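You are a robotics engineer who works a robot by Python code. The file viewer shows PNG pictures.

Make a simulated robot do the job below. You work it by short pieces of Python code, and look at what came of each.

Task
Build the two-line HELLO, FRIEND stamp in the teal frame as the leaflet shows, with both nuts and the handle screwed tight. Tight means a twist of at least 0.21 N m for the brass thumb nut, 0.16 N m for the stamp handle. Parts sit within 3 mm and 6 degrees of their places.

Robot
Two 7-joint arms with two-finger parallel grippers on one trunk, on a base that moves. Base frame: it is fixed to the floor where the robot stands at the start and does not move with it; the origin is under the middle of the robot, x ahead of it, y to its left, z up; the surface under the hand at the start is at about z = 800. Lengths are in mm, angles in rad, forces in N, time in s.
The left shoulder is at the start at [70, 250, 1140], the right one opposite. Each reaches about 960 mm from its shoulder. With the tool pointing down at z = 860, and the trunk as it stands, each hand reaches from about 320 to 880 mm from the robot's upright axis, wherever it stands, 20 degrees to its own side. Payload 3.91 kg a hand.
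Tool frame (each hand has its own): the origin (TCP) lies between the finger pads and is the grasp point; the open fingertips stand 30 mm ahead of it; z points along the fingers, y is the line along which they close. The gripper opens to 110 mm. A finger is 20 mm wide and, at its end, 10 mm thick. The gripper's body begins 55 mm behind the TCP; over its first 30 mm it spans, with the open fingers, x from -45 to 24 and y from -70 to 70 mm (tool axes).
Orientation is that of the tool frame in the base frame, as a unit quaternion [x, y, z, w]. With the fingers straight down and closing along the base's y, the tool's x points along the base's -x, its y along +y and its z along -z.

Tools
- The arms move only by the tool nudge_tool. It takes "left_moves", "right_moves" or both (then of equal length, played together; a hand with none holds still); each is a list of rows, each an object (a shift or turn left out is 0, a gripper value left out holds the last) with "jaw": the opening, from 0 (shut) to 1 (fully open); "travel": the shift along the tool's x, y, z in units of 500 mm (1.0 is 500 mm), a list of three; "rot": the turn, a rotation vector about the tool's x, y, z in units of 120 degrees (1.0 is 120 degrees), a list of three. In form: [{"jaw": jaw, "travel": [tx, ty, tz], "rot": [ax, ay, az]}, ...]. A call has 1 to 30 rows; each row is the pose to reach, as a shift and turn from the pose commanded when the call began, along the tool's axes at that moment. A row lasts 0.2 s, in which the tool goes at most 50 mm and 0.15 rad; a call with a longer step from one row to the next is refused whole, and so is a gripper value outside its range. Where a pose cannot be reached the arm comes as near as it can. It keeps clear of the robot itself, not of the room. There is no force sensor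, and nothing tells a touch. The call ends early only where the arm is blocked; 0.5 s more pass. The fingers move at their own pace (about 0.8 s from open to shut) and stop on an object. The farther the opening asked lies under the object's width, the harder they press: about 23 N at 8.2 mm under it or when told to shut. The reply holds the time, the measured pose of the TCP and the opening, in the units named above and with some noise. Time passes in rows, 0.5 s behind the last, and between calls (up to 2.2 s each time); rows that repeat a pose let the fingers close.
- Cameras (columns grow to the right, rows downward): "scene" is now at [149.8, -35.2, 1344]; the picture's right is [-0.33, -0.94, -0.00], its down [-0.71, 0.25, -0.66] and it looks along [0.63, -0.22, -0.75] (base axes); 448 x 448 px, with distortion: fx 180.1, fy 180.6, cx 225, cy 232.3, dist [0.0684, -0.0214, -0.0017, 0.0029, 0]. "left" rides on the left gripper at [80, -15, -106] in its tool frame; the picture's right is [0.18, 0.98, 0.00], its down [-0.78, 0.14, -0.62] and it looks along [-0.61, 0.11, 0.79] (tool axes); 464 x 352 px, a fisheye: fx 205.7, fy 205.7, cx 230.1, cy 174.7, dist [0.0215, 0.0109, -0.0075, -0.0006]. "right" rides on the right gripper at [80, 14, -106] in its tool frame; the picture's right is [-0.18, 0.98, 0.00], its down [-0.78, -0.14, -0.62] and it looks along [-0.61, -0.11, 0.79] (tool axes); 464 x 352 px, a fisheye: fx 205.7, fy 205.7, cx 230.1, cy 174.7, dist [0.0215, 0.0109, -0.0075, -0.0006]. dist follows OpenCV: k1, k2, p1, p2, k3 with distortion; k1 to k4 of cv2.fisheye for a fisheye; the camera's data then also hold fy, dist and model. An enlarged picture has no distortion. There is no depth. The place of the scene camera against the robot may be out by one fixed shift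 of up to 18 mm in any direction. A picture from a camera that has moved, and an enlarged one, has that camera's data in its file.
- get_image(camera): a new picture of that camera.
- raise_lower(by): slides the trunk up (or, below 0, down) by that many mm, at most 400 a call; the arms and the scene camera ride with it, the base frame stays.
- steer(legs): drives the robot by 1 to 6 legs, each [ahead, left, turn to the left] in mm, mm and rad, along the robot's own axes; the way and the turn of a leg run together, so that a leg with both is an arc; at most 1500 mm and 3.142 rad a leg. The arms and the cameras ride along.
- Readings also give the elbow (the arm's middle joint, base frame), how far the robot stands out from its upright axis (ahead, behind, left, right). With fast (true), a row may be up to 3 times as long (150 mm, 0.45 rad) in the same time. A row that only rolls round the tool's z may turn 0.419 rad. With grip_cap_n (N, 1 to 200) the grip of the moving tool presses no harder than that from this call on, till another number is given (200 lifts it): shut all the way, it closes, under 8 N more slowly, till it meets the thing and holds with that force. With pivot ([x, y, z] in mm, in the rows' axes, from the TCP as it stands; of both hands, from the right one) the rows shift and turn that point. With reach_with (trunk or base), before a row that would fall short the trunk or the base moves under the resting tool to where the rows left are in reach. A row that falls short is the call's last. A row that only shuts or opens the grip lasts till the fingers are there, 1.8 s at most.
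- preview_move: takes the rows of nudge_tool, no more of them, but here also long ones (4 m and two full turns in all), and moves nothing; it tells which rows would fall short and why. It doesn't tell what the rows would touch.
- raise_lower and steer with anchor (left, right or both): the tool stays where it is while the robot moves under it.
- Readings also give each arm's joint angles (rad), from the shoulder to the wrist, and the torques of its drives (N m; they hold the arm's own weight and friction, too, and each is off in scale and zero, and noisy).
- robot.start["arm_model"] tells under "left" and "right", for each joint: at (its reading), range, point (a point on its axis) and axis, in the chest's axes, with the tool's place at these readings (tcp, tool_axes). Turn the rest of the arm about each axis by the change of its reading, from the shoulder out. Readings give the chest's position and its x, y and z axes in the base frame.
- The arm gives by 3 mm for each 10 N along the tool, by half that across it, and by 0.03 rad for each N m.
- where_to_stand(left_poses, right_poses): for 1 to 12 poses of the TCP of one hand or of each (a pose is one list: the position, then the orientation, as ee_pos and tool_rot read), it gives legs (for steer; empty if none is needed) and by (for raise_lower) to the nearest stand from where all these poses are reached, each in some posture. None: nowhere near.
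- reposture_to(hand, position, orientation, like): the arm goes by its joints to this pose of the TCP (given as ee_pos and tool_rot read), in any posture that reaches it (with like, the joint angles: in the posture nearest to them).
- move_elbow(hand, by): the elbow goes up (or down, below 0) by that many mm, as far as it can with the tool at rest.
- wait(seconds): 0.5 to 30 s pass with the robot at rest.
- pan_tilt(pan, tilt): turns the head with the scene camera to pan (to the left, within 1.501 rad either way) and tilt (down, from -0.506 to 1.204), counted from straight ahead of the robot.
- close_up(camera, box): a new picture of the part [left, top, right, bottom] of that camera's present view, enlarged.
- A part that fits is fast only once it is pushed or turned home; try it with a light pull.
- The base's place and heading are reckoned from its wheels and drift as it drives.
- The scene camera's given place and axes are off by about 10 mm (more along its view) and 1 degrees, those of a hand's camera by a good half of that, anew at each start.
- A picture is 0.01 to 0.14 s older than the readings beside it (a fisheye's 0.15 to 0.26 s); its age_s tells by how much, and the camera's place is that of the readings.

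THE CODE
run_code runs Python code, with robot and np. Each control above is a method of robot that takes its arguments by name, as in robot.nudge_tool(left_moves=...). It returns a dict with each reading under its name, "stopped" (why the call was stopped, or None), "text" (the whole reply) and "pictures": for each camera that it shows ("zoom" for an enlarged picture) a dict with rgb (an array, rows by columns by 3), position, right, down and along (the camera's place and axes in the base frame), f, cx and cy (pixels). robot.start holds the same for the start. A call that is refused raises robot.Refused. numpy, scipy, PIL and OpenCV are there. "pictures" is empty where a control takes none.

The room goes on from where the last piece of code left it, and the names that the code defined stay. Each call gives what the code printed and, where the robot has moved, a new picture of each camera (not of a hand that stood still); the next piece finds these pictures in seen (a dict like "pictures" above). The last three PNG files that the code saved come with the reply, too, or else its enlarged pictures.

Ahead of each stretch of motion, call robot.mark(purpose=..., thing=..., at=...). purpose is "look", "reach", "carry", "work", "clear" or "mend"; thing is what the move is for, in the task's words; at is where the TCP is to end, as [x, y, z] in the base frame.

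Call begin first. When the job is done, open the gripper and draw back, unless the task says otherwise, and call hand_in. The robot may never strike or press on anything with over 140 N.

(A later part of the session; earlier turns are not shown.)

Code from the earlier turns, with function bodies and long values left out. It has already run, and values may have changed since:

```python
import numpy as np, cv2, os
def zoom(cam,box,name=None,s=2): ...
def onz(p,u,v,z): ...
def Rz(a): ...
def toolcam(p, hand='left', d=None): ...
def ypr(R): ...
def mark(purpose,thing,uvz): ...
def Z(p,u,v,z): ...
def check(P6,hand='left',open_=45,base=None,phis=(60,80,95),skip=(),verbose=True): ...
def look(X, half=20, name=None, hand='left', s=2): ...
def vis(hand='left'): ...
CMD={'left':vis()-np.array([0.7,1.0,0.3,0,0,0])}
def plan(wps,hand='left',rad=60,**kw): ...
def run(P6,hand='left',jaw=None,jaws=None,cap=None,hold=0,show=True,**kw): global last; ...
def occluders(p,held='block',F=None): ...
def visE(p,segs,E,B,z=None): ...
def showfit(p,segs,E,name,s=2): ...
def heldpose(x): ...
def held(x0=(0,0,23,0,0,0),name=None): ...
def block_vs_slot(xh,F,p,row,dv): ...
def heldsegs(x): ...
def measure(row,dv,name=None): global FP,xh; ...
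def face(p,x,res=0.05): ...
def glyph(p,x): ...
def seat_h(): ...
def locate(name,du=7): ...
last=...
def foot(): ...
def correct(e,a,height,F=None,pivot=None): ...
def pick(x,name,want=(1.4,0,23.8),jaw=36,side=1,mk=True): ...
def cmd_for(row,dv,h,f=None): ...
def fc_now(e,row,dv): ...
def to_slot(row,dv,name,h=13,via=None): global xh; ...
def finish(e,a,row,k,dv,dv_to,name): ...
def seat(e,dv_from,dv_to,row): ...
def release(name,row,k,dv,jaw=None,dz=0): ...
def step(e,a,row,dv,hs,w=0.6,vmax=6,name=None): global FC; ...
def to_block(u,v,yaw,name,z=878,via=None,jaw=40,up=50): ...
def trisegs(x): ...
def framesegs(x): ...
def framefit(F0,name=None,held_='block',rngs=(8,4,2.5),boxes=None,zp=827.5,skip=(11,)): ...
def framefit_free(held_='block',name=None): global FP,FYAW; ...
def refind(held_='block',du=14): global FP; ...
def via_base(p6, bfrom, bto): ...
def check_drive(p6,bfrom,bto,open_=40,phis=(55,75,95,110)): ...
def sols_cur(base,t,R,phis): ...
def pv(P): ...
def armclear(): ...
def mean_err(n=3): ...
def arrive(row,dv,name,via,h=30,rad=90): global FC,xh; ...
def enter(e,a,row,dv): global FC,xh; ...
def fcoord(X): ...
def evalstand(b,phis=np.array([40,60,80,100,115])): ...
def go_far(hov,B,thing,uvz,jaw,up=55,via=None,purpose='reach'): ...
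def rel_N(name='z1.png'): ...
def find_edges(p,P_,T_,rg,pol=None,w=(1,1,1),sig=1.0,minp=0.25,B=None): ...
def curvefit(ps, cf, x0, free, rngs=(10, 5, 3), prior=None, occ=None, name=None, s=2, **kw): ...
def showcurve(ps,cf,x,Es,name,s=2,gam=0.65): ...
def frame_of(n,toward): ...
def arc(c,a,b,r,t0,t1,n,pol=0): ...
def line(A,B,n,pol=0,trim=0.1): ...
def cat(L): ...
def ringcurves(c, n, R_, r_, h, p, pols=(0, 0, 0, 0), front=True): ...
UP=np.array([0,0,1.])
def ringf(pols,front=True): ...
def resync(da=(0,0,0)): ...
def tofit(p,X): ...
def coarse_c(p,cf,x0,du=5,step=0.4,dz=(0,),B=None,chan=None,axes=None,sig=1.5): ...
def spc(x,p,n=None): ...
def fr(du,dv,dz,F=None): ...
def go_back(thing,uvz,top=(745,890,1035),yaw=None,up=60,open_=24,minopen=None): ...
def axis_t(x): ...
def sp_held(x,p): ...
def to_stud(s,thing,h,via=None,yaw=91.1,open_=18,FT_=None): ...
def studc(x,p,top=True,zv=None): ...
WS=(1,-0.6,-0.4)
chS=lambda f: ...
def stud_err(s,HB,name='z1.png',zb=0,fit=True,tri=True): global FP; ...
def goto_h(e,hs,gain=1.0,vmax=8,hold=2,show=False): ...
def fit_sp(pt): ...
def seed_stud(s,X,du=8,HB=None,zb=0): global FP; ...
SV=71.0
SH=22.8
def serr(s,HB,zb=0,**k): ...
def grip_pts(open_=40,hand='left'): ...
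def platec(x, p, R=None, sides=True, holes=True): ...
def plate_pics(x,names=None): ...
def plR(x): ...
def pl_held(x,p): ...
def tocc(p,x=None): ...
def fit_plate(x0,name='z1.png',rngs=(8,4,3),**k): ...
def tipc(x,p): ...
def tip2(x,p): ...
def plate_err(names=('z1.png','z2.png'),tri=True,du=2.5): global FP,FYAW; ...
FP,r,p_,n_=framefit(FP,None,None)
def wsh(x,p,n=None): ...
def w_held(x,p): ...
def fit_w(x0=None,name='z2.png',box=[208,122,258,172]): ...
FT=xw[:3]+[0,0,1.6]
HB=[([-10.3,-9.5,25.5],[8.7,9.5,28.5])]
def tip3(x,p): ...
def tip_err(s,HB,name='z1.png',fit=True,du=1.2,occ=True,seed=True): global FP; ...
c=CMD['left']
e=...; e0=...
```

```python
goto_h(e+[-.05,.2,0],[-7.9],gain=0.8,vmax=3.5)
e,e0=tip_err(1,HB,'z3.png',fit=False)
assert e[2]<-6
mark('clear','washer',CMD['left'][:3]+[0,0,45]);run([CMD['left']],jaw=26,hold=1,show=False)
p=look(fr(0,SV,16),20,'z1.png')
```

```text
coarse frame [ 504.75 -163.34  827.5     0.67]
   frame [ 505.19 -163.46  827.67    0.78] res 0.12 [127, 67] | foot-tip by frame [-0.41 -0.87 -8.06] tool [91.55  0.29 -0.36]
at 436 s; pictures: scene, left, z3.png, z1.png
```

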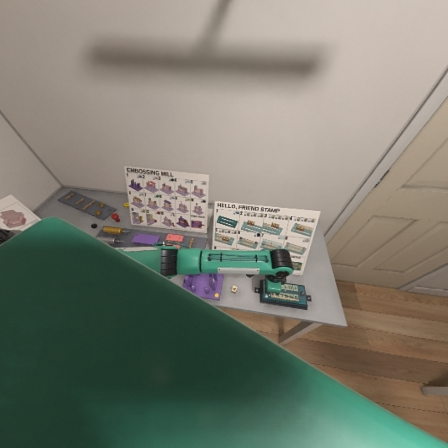

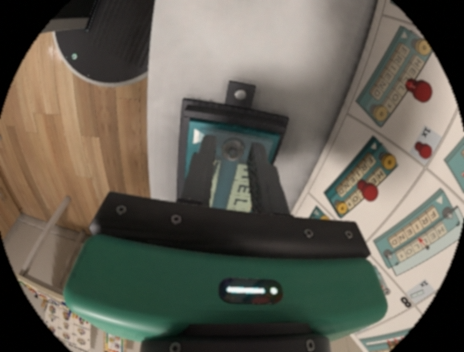

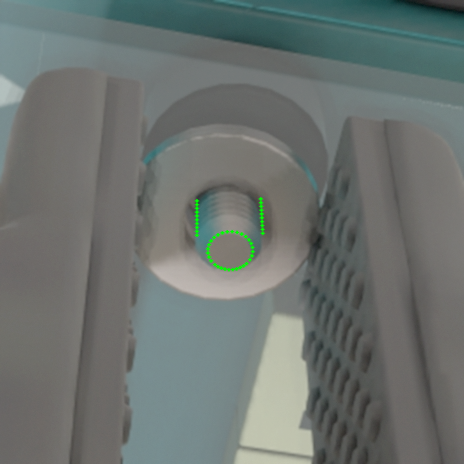

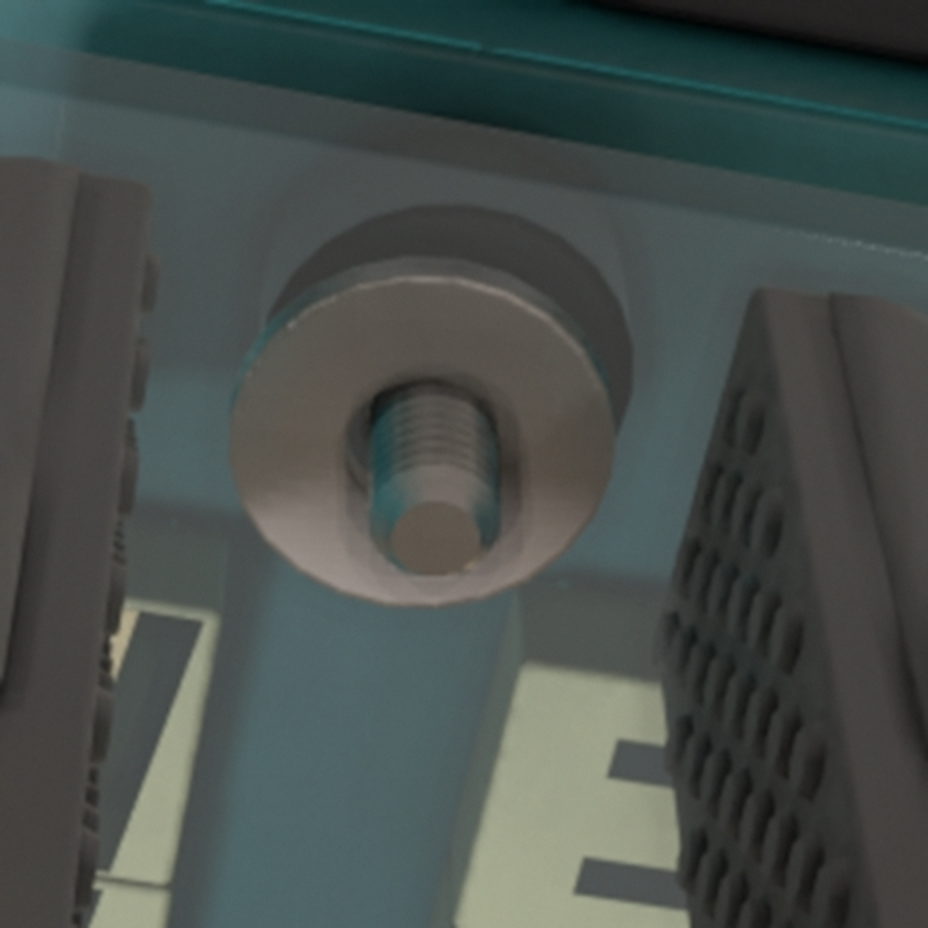

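```python
FP,r,p_,n_=framefit(FP,None,None);p=look(fr(0,SV,14),18)
y=coarse_c(p,lambda x,p:arc(x[:3],*frame_of(UP,p['position']-x[:3])[:2],9,0,350,60,0),np.r_[fr(0,SV,13.8),9,3.44,0],du=2,step=.2)
y,r,n=curvefit(p,lambda x,p:arc(x[:3],*frame_of(UP,p['position']-x[:3])[:2],9,0,350,60,0),y,(0,1,2),rngs=(4,3,2));print('washer top in frame',fcoord(y[:3]),r)
B7=(285,178,-21)
go_far([828,806,1010,88,0,0],B7,'washer',(833.4,812,836),27,via=[[510,40,1005,90],[540,300,1025,89]])
resync()
p=look([833.4,812.2,807],45,'z1.png')
```

```text
washer top in frame [-0.22 69.36 12.23] 0.30752712493704526
  arm clear {60: (178, 'hello'), 80: (178, 'hello'), 95: (174, 'purple')} hand clear (70, 'purple') 
  qmin [-1.16  0.25 -2.04  1.43  1.12 -1.23 -1.63] qmax [ 1.37  1.45  0.79  2.22  1.46 -1.06  0.34]
  drive clear (115, 'mill')
t=442 at [ 587.54  692.8  1009.48   89.59    0.13    0.02] open 26.9 | vis-cmd [-2.39  2.02 -0.52  0.45  0.13  0.02] read-cmd [-2.44  2.97  1.  ] 
    q [ 0.21  1.8  -1.15  1.45  2.06 -0.72 -1.73] tau [ 4.95 23.85  5.88 -3.02 -0.27  0.13  0.53] chest 1400.7
base [ 283.63  182.9   -20.32 1401.  ] hand [ 821.3   816.76 1010.27   88.68    0.06    0.05] None
((np.float64(153.82910815733305), 'wall'), (np.float64(129.46848016121373), 'wall')) 38.0
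CMD [ 818.93  818.81 1009.74   88.68    0.06    0.05] vis [ 818.93  818.81 1009.74   89.13    0.19    0.07]
at 444 s; pictures: scene, right, left, z1.png
```

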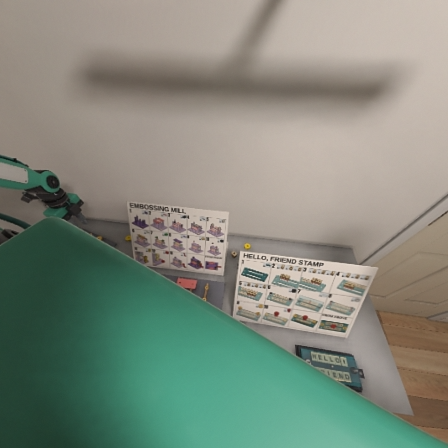

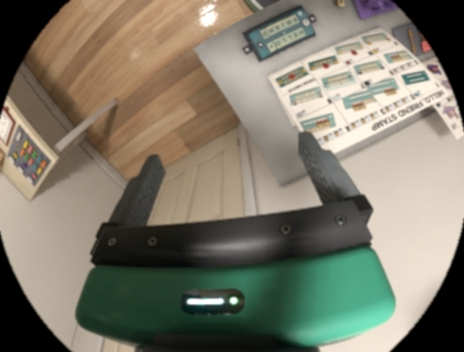

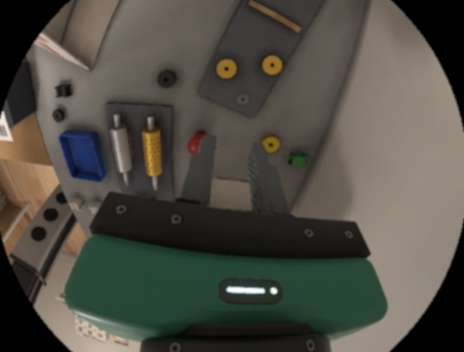

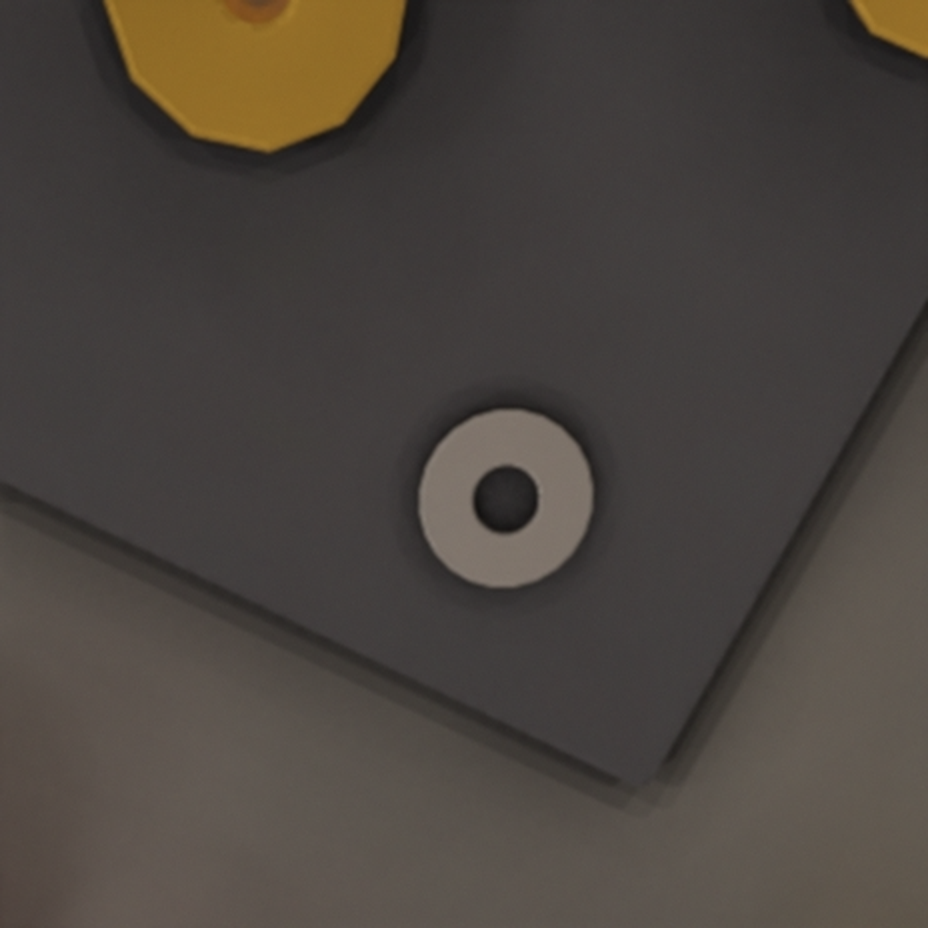

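```python
x,r,n=curvefit(p,wsh,np.r_[Z(p,506,499,808),9,3.4,0],(0,1,3,4),rngs=(5,3,2));print(x,r,n)
W2=x.copy()
g=np.array([x[0],x[1],836.5,86,0,0]);mark('reach','washer',g[:3])
P=plan([g+[0,0,60,0,0,0],g+[0,0,42,0,0,0]],rad=20);P=np.vstack([P,[g+[0,0,k,0,0,0] for k in (31,24,21)]]);check(P,open_=30,phis=(30,40,60))
run(P,hold=2)
def wfit(y,name='z1.png',du=5,s=1):
    p=look(y[:3],18)
    y=coarse_c(p,wsh,y,du=du)
    y,r,n=curvefit(p,wsh,y,(0,1,2,4),rngs=(5,3,2),name=name,s=s,occ=lambda p,x:occluders(p,None));t=tofit(p,y);print('   washer',y[:5],'res %.2f'%r,n,'in tool',t,'tool',ypr(p['Rtool']));return p,y,t
p,y,t=wfit(np.r_[W2[:3],9,3.44,0],s=2)
```

```text
[838.49 812.85 808.     9.03   3.43   0.  ] 0.06541795131410162 [98]
  arm clear {30: (119, 'mill'), 40: (119, 'mill'), 60: (119, 'mill')} hand clear (107, 'mill') 
  qmin [ 0.61  1.4  -2.81  1.08  2.02 -0.74 -1.86] qmax [ 3.31  1.53  2.23  1.4   2.04 -0.67 -1.74]
t=446 at [838.98 812.47 858.46  86.22   0.15   0.21] open 26.9 | vis-cmd [ 0.49 -0.39  0.96  0.22  0.15  0.21] read-cmd [-0.08  1.05  1.5 ] 
    q [ 0.2   1.42 -1.1   1.11  1.91 -0.7  -1.8 ] tau [ 7.64 22.3   6.96 -2.47 -0.1  -0.08  0.3 ] chest 1401.0
   washer [840.73 813.06 808.83   9.     3.48] res 0.11 [98] in tool [ 0.84  1.89 49.62] tool [86.22  0.15  0.21]
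at 446 s; pictures: scene, left, z1.png
```

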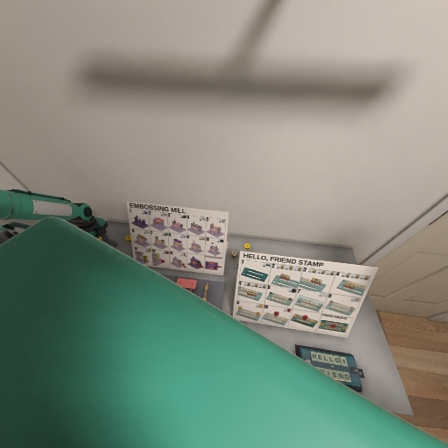

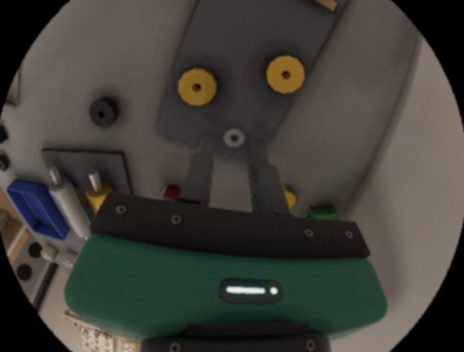

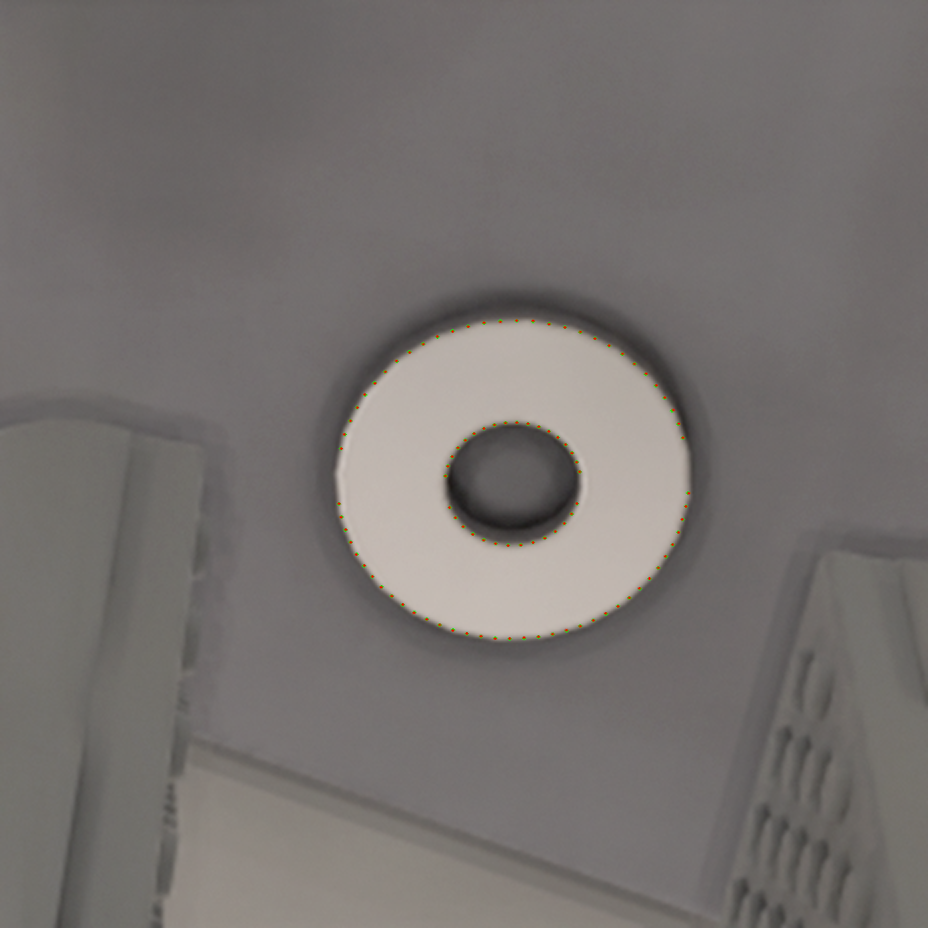

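```python
c=CMD['left'].copy();c[:3]+=p['Rtool']@np.array([t[0]*.6,t[1]*.7,t[2]-30.6]);c[4]-=0.12;c[5]-=0.15
run(plan([c+[0,0,7,0,0,0],c],vmax=7,rad=4),hold=2)
p,y,t=wfit(y,s=2)
```

```text
t=448 at [840.15 813.79 837.69  86.25   0.01  -0.32] open 26.9 | vis-cmd [ 0.37  0.57 -0.78  0.25  0.13 -0.17] read-cmd [-0.11  1.01  0.72] 
    q [ 0.2   1.37 -1.1   1.05  1.91 -0.7  -1.83] tau [ 7.87 22.73  6.47 -2.43 -0.08  0.1   0.49] chest 1401.0
   washer [840.34 813.31 807.22   9.     3.49] res 0.11 [98] in tool [-0.46  0.06 30.48] tool [86.25  0.01 -0.32]
at 448 s; pictures: scene, left, z1.png
```

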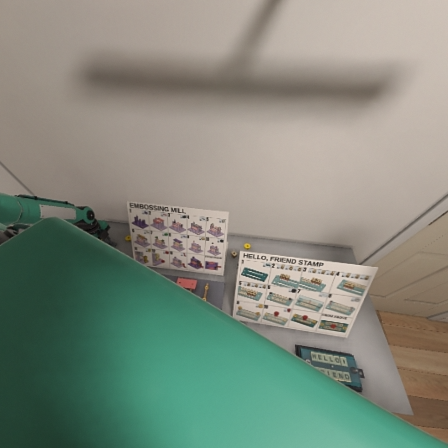

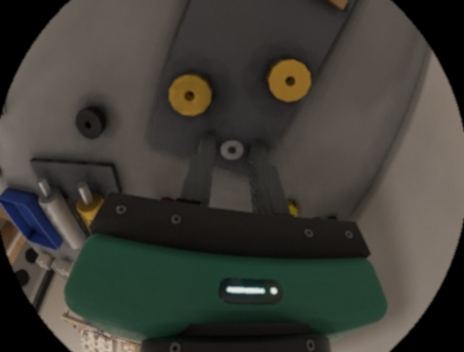

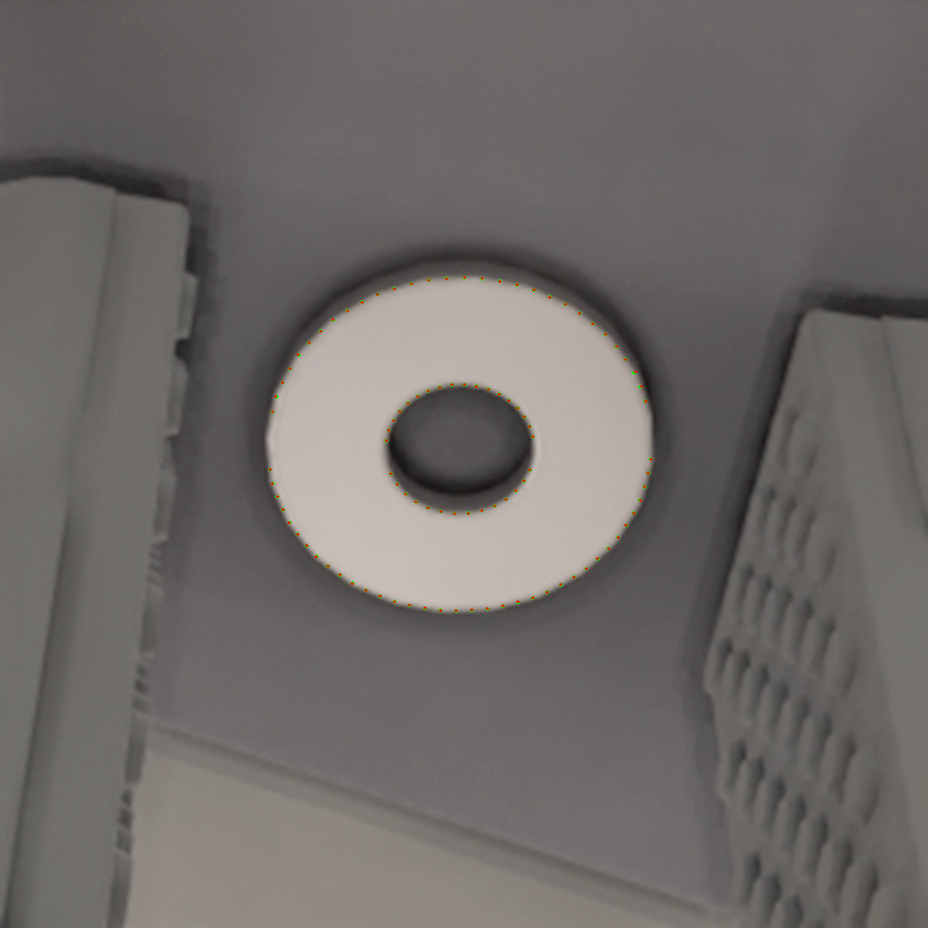

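```python
c=CMD['left'].copy();c[2]-=3.2;c[5]+=0.15
run([c+[0,0,1.5,0,0,0],c],hold=2)
p,y,t=wfit(y,s=2,du=2)
```

```text
t=449 at [839.45 813.74 836.81  86.26  -0.08  -0.1 ] open 26.9 | vis-cmd [-0.32  0.52  1.53  0.26  0.04 -0.1 ] read-cmd [0.05 1.63 2.22] 
    q [ 0.2   1.37 -1.1   1.04  1.91 -0.7  -1.83] tau [ 8.06 21.18  6.67 -1.44  0.11  0.1   0.49] chest 1401.0
   washer [839.81 812.94 807.78   9.     3.49] res 0.12 [98] in tool [-0.82  0.36 29.03] tool [86.26 -0.08 -0.1 ]
at 449 s; pictures: scene, z1.png
```

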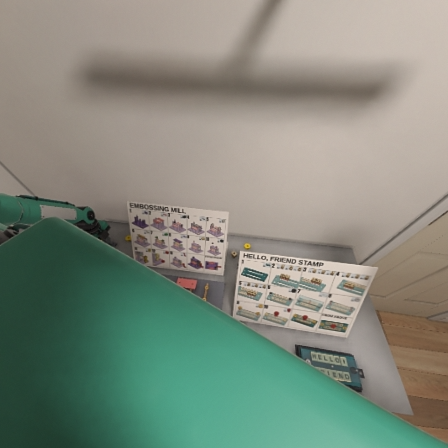

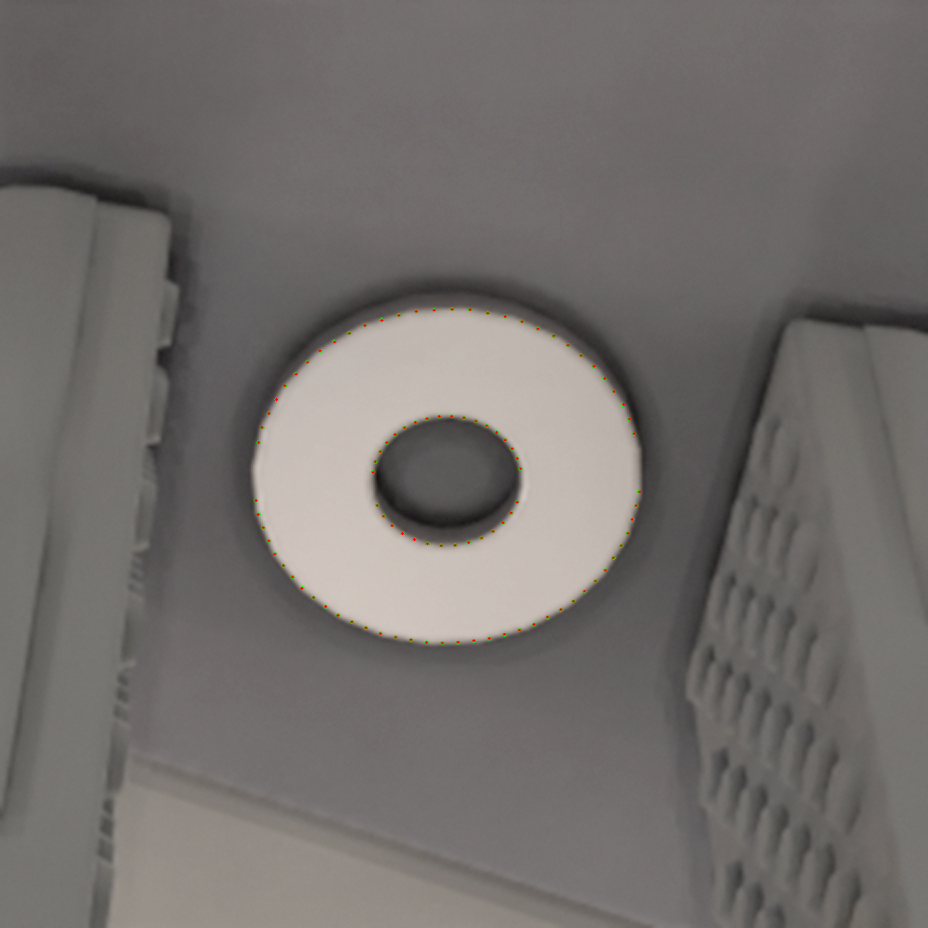

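```python
c=CMD['left'].copy();c[2]+=0.4
run([c],jaw=0,hold=1);print(last['left_opening'])
assert 15<last['left_opening']<19
xw=fit_w(np.r_[t[0],0,t[2],9,3.48,0,0,0],name='z1.png');xw0=xw.copy()
mark('carry','washer',fr(0,-71,42))
c=CMD['left'];run(plan([c+[0,0,12,0,0,0],c+[-3,0,45,0,0,0]],vmax=16,rad=10),hold=2)
xw=fit_w(xw)
```

```text
t=450 at [841.13 812.39 836.78  86.33  -0.01   0.03] open 16.2 | vis-cmd [ 1.36 -0.83  1.1   0.33  0.11  0.03] read-cmd [ 0.88 -0.12  2.32] 
    q [ 0.2   1.37 -1.1   1.04  1.9  -0.7  -1.83] tau [ 6.98 19.87  5.61 -2.22  0.1   0.25  0.49] chest 1401.0
16.2
   washer [ 0.71 -0.04 27.26  9.    3.73  0.    4.77  0.02] res 1.14
t=451 at [836.97 813.47 880.68  86.26   0.05  -0.04] open 16.2 | vis-cmd [ 0.19  0.25  0.01  0.26  0.17 -0.04] read-cmd [ 0.42 -0.36  0.12] 
    q [ 0.18  1.48 -1.09  1.18  1.92 -0.7  -1.78] tau [ 6.67 22.53  6.63 -3.15 -0.13  0.14  0.34] chest 1401.0
   washer [ 4.05 -0.67 21.44  9.    3.61  0.    8.11 -0.01] res 1.09
at 451 s; pictures: scene, left, z1.png, z2.png
```

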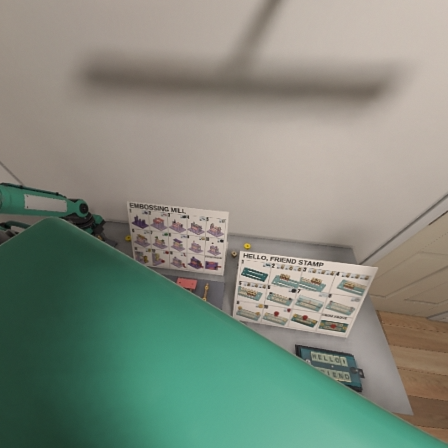

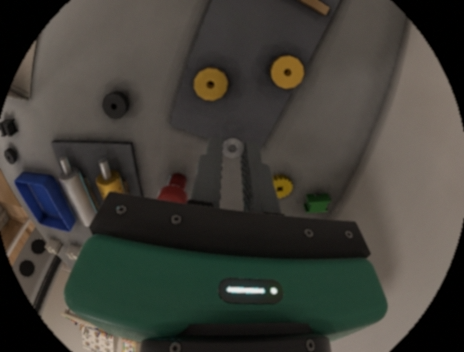

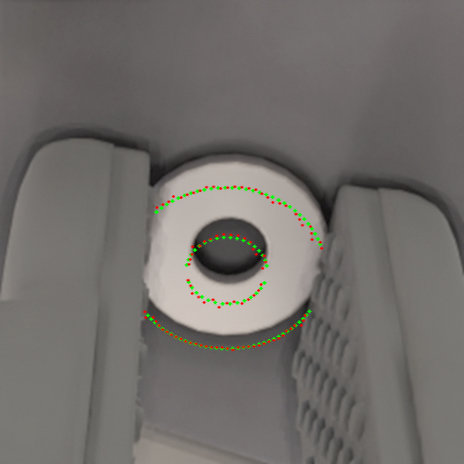

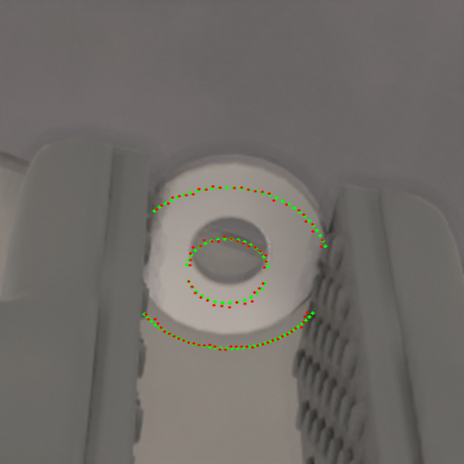

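```python
pt=toolcam(zoom('left',[208,122,258,172],'z1.png'))
x0=np.r_[onz(pt,231,249,28.6),9,3.48,0,0,0];print(x0)
xw=fit_w(x0)
```

```text
[ 2.27  0.13 28.6   9.    3.48  0.    0.    0.  ]
   washer [-0.24  0.39 32.63  9.    3.63  0.   -2.38 -0.09] res 0.27
at 451 s; pictures: z1.png, z2.png
```

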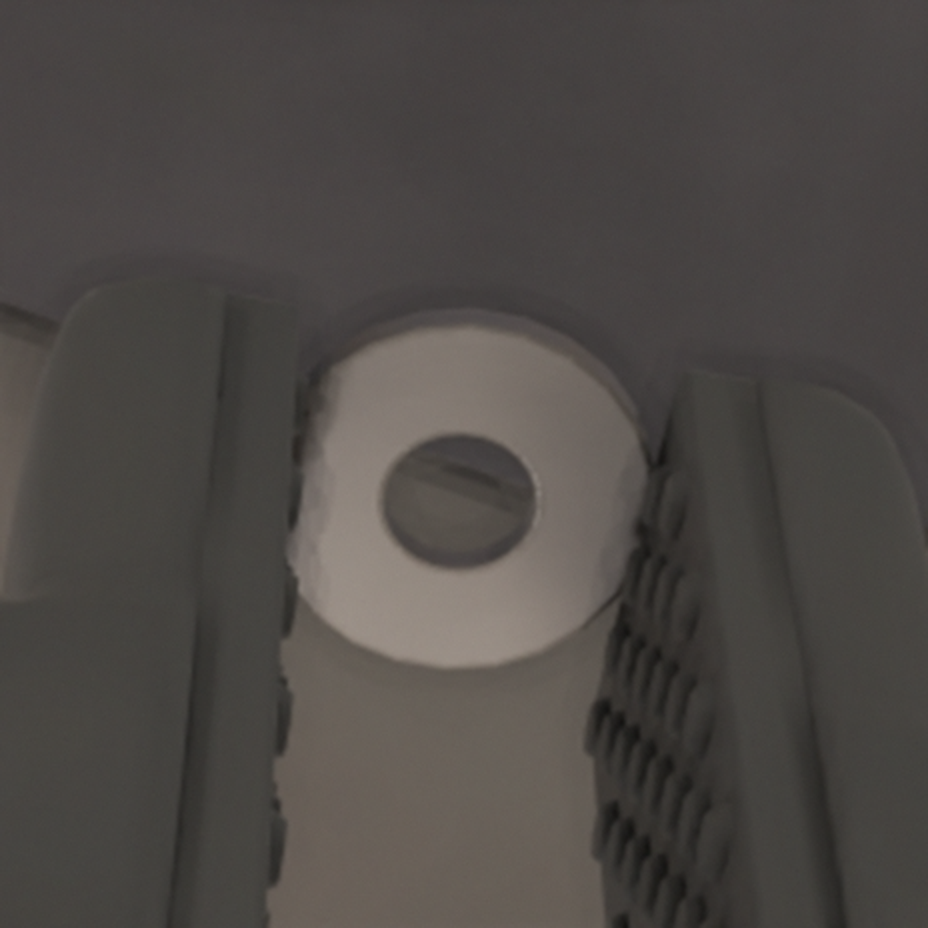

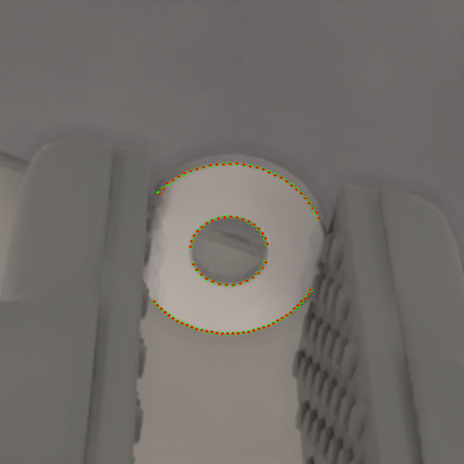

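```python
xw=np.r_[onz(pt,230.2,250.0,28.9),9,3.48,0,0,0];FT=xw[:3]+[0,0,1.6];HB=[([-7.4,-9.5,28],[11.6,9.5,31])];print(FT)
go_back('washer',fr(0,-71,42),top=(815,812,1012),yaw=88,up=30,minopen=15);resync()
to_stud(-1,'washer',SH+24,via=[[540,300,1022,89],[505,30,1005,91]],yaw=90.8)
print(last['left_opening']);pt=toolcam(zoom('left',[208,122,258,172],'z2.png'))
p=look(fr(0,-71,20),24,'z1.png')
```

```text
[ 1.99  0.11 30.5 ]
  arm clear {40: (128, 'mill'), 60: (128, 'mill'), 80: (128, 'mill')} hand clear (110, 'wall') 
  qmin [-0.87  1.36 -0.23  1.19  1.68 -0.97 -1.73] qmax [ 4.85  1.42  1.19  1.46  1.71 -0.87 -1.62]
  drive clear (123, 'mill')
t=452 at [ 814.44  812.82 1012.37   88.26    0.21    0.06] open 16.2 | vis-cmd [-0.56  0.82  0.37  0.26  0.21  0.06] read-cmd [1.2  1.88 2.5 ] 
    q [ 0.18  1.81 -1.12  1.48  2.07 -0.71 -1.74] tau [ 6.09 22.02  6.5  -3.57 -0.07  0.05  0.35] chest 1401.0
((np.float64(155.44727932395517), 'wall'), (np.float64(130.86544906448012), 'wall')) 37.0
base [  63.13   46.66  -20.32 1400.7 ] hand [ 588.89  675.43 1012.8    88.14   -0.07    0.02] None
CMD [ 588.33  676.24 1013.18   88.14   -0.07    0.02] vis [ 588.33  676.24 1013.18   88.39    0.14    0.07]
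  arm clear {60: (187, 'hello'), 80: (187, 'hello'), 95: (186, 'hello')} hand clear (72, 'purple') 
  qmin [-1.19 -0.06 -2.01  1.24  1.1  -1.23 -1.57] qmax [ 1.39  1.45  0.83  2.23  1.43 -1.08  0.37]
t=462 at [ 508.32 -235.16  905.08   91.12    0.47    0.31] open 16.2 | vis-cmd [ 3.26 -0.17  2.02  0.32  0.47  0.31] read-cmd [3.57 0.38 2.54] 
    q [ 0.7  -0.04 -1.16  1.27  0.62 -1.6  -0.11] tau [20.86 -9.14  7.3   6.23 -0.15  0.01  0.42] chest 1399.9
16.2
at 462 s; pictures: scene, right, left, z2.png, z1.png
```

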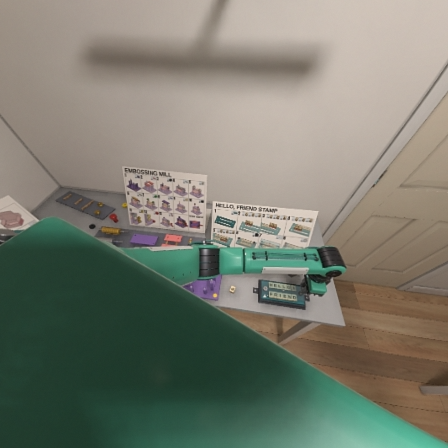

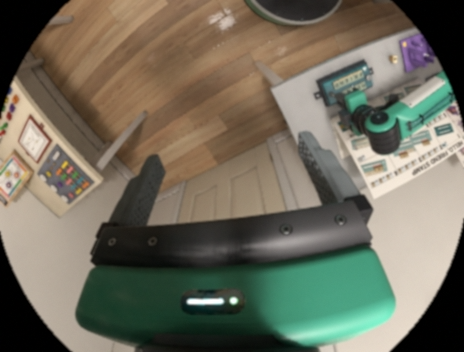

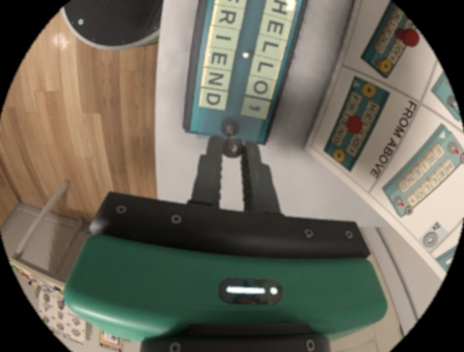

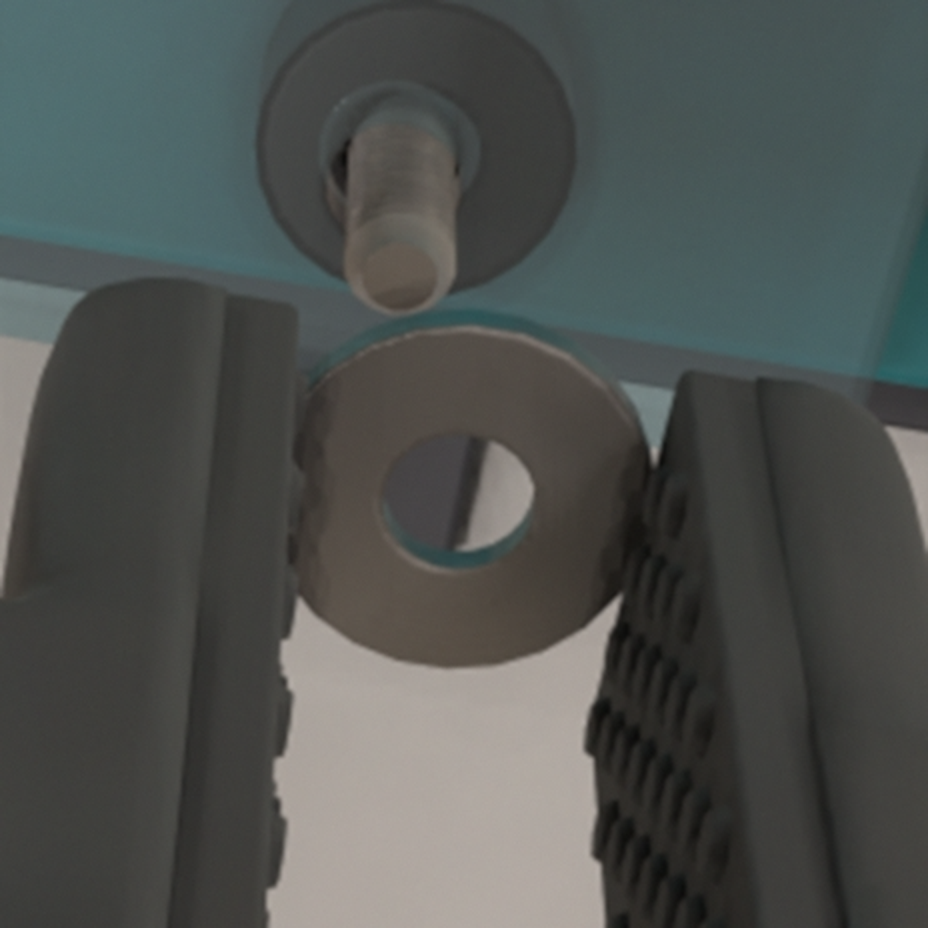

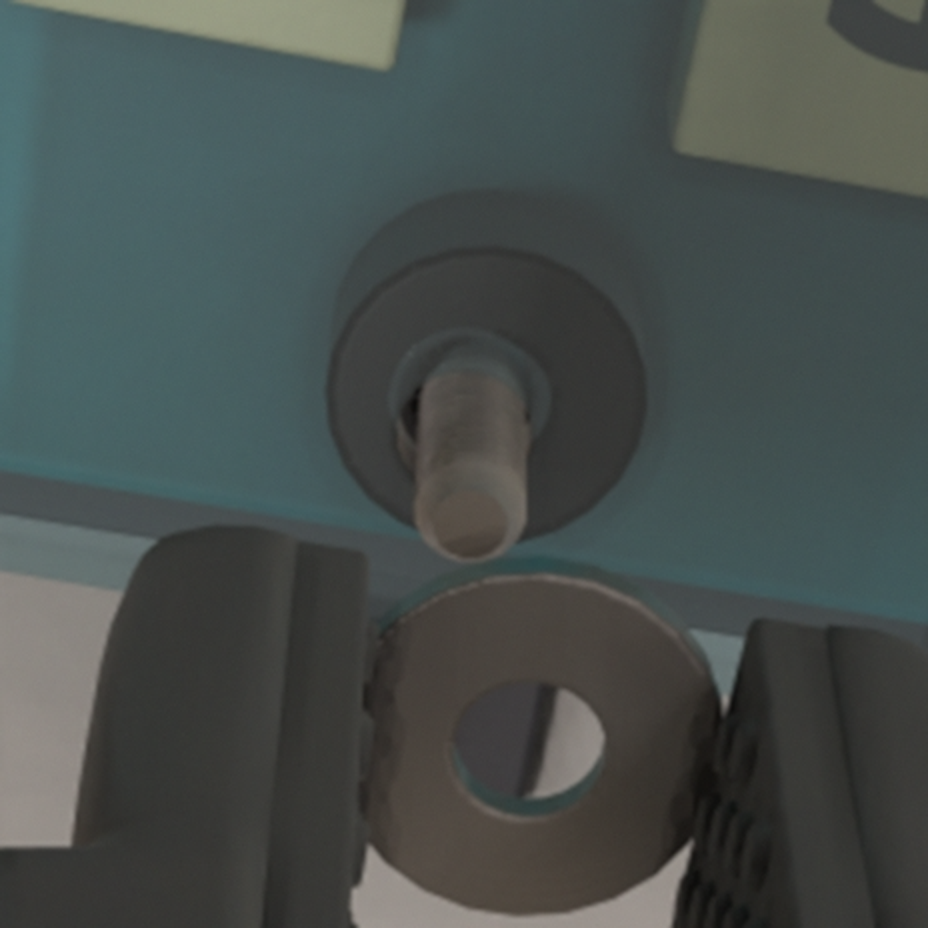

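```python
X=Z(p,471,523,827.3+SH);FYAW=1.1;FP=np.r_[X-Rz(np.radians(FYAW))@np.array([0,-SV,SH]),FYAW]
p_=framefit_free(HB,'z3.png')
e,e0=tip_err(-1,HB);off=e-e0;print(off)
assert np.abs(off).max()<1.2
goto_h(e,[12,2.2],gain=0.85,vmax=10)
e,e0=tip_err(-1,HB,'z2.png',fit=False);print(e+off)
```

```text
frame [ 504.18 -164.79  826.55    1.08] res 0.14 [47, 33]
   frame [ 504.18 -164.8   826.55    1.08] res 0.14 [47, 33] | foot-tip by frame [ 2.75  2.31 25.22] by tip [ 2.68  2.71 25.22] res 0.38 [34] tool [91.12  0.47  0.31]
[-0.07  0.4   0.  ]
   frame [ 504.38 -167.51  826.44    1.07] res 0.16 [45, 32] | foot-tip by frame [1.29 1.37 2.49] tool [91.06  0.43  0.27]
[1.21 1.78 2.49]
at 463 s; pictures: scene, left, z3.png, z1.png, z2.png
```

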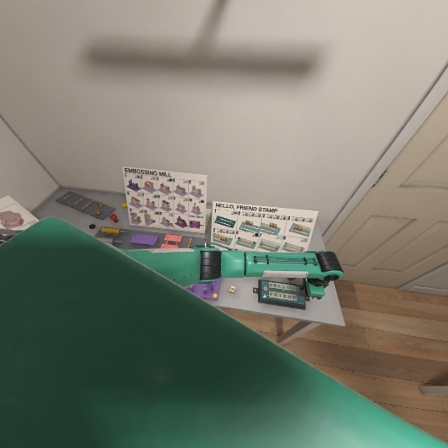

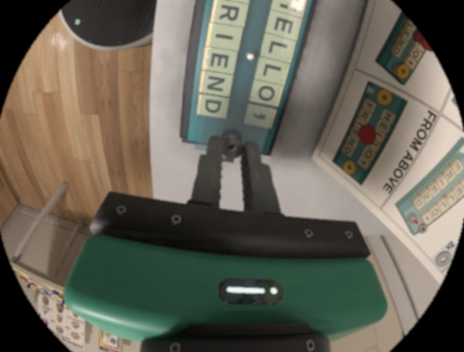

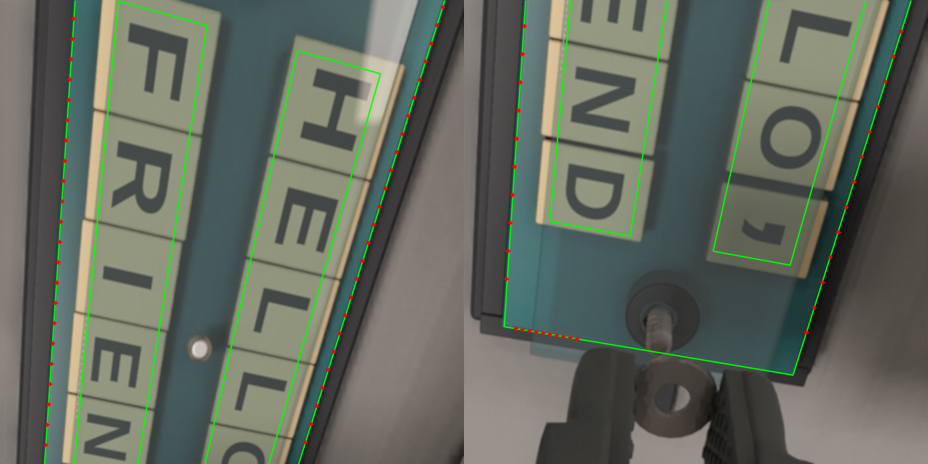

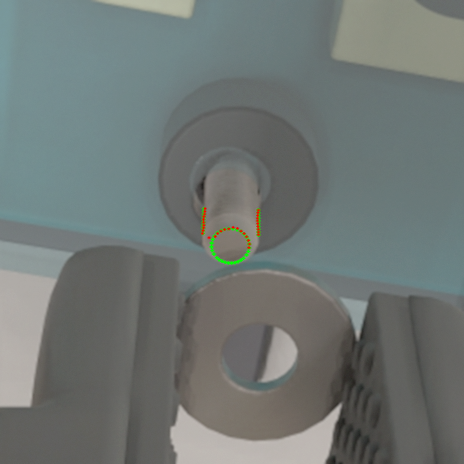

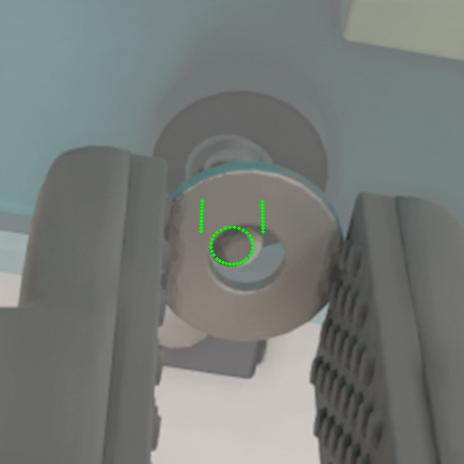

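```python
off=np.array([-0.05,0.3,0])
goto_h(e+off,[0.9],gain=0.72,vmax=2)
e,e0=tip_err(-1,HB,'z2.png',fit=False);print(e+off)
if np.hypot(*(e+off)[:2])<0.75:
    goto_h(e+off,[-3.0],gain=0.6,vmax=2.5)
    e,e0=tip_err(-1,HB,'z3.png',fit=False);print(e+off)
```

```text
frame [ 505.35 -171.62  819.2     0.98] res 0.16 [48, 31] | foot-tip by frame [1.07 4.76 8.37] tool [91.06  0.37  0.15]
[1.02 5.06 8.37]
at 464 s; pictures: scene, z2.png
```

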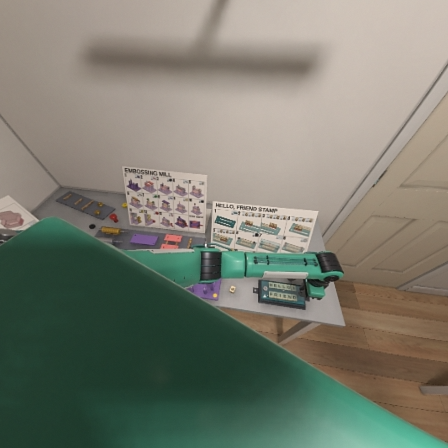

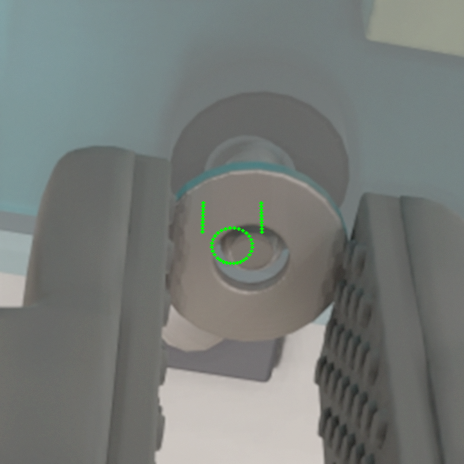

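```python
_framefit=framefit if '_framefit' not in globals() else _framefit
FGOOD=np.array([504.38,-167.51,826.44,1.07])
def framefit(F0,name=None,held_='block',**k):
    global FGOOD
    best=None
    for d in [(0,0),(1.5,0),(-1.5,0),(0,1.5),(0,-1.5),(1.5,1.5),(-1.5,-1.5),(1.5,-1.5),(-1.5,1.5),(3,0),(-3,0)]:
        F=np.array(F0,float);F[:2]+=d;o=_framefit(F,name,held_,**k)
        if abs(o[0][2]-827.1)<2.2 and o[1]<0.25 and np.abs(o[0][:2]-F0[:2]).max()<5: FGOOD=o[0].copy();return o
    raise RuntimeError('frame fit failed')
FP=FGOOD.copy()
e,e0=tip_err(-1,HB,'z2.png',fit=False);print(e+off)
```

```text
frame [ 506.39 -166.87  827.52    1.06] res 0.09 [44, 31] | foot-tip by frame [-0.15  0.03  0.05] tool [91.06  0.37  0.15]
[-0.2   0.33  0.05]
at 464 s; pictures: z2.png
```

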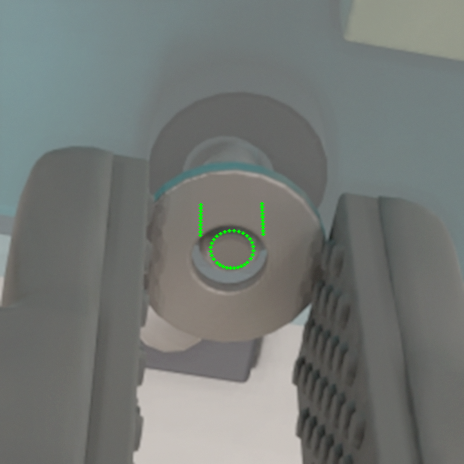

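```python
goto_h(e+off,[-3.0],gain=0.6,vmax=2.5)
e,e0=tip_err(-1,HB,'z2.png',fit=False);print(e+off)
assert e[2]<-1.8 and np.hypot(*(e+off)[:2])<1.2 and last['left_opening']>15
```

```text
frame [ 505.48 -167.73  826.82    1.08] res 0.10 [45, 31] | foot-tip by frame [ 0.05  0.22 -2.23] tool [91.06  0.47  0.21]
[-0.    0.52 -2.23]
at 465 s; pictures: scene, z2.png
```

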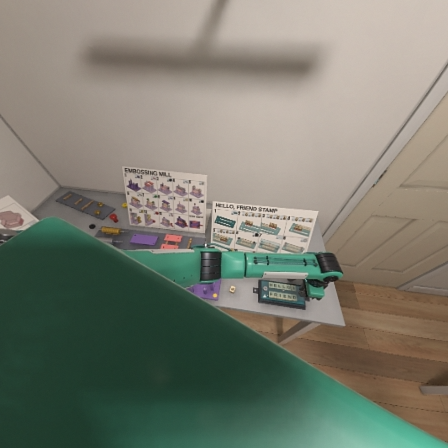

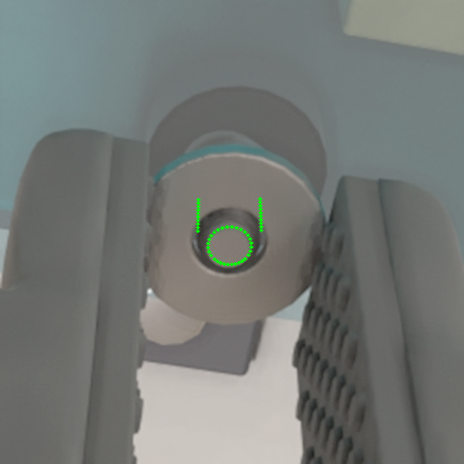

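```python
goto_h(e+off,[-9.7],gain=0.6,vmax=3.5)
e,e0=tip_err(-1,HB,'z3.png',fit=False)
assert e[2]<-7.5
mark('clear','washer',CMD['left'][:3]+[0,0,45]);run([CMD['left']],jaw=26,hold=1,show=False)
p=look(fr(0,-SV,16),20,'z1.png');zoom('right',[322,70,372,120],'z2.png',2)
print(CMD['left'],vis(),last["left joints allow a turn about the tool's z of"],last['left_joint angles'])
```

```text
frame [ 505.07 -167.43  826.93    1.12] res 0.09 [43, 20] | foot-tip by frame [ 0.4  -0.4  -9.21] tool [91.04  0.48  0.18]
[ 502.1  -239.07  867.95   90.8     0.      0.  ] [ 507.75 -238.67  869.8    91.05    0.35    0.33] [3.142, -1.571] [0.675, -0.061, -1.178, 1.173, 0.597, -1.522, -0.136]
at 467 s; pictures: scene, left, z3.png, z1.png, z2.png
```

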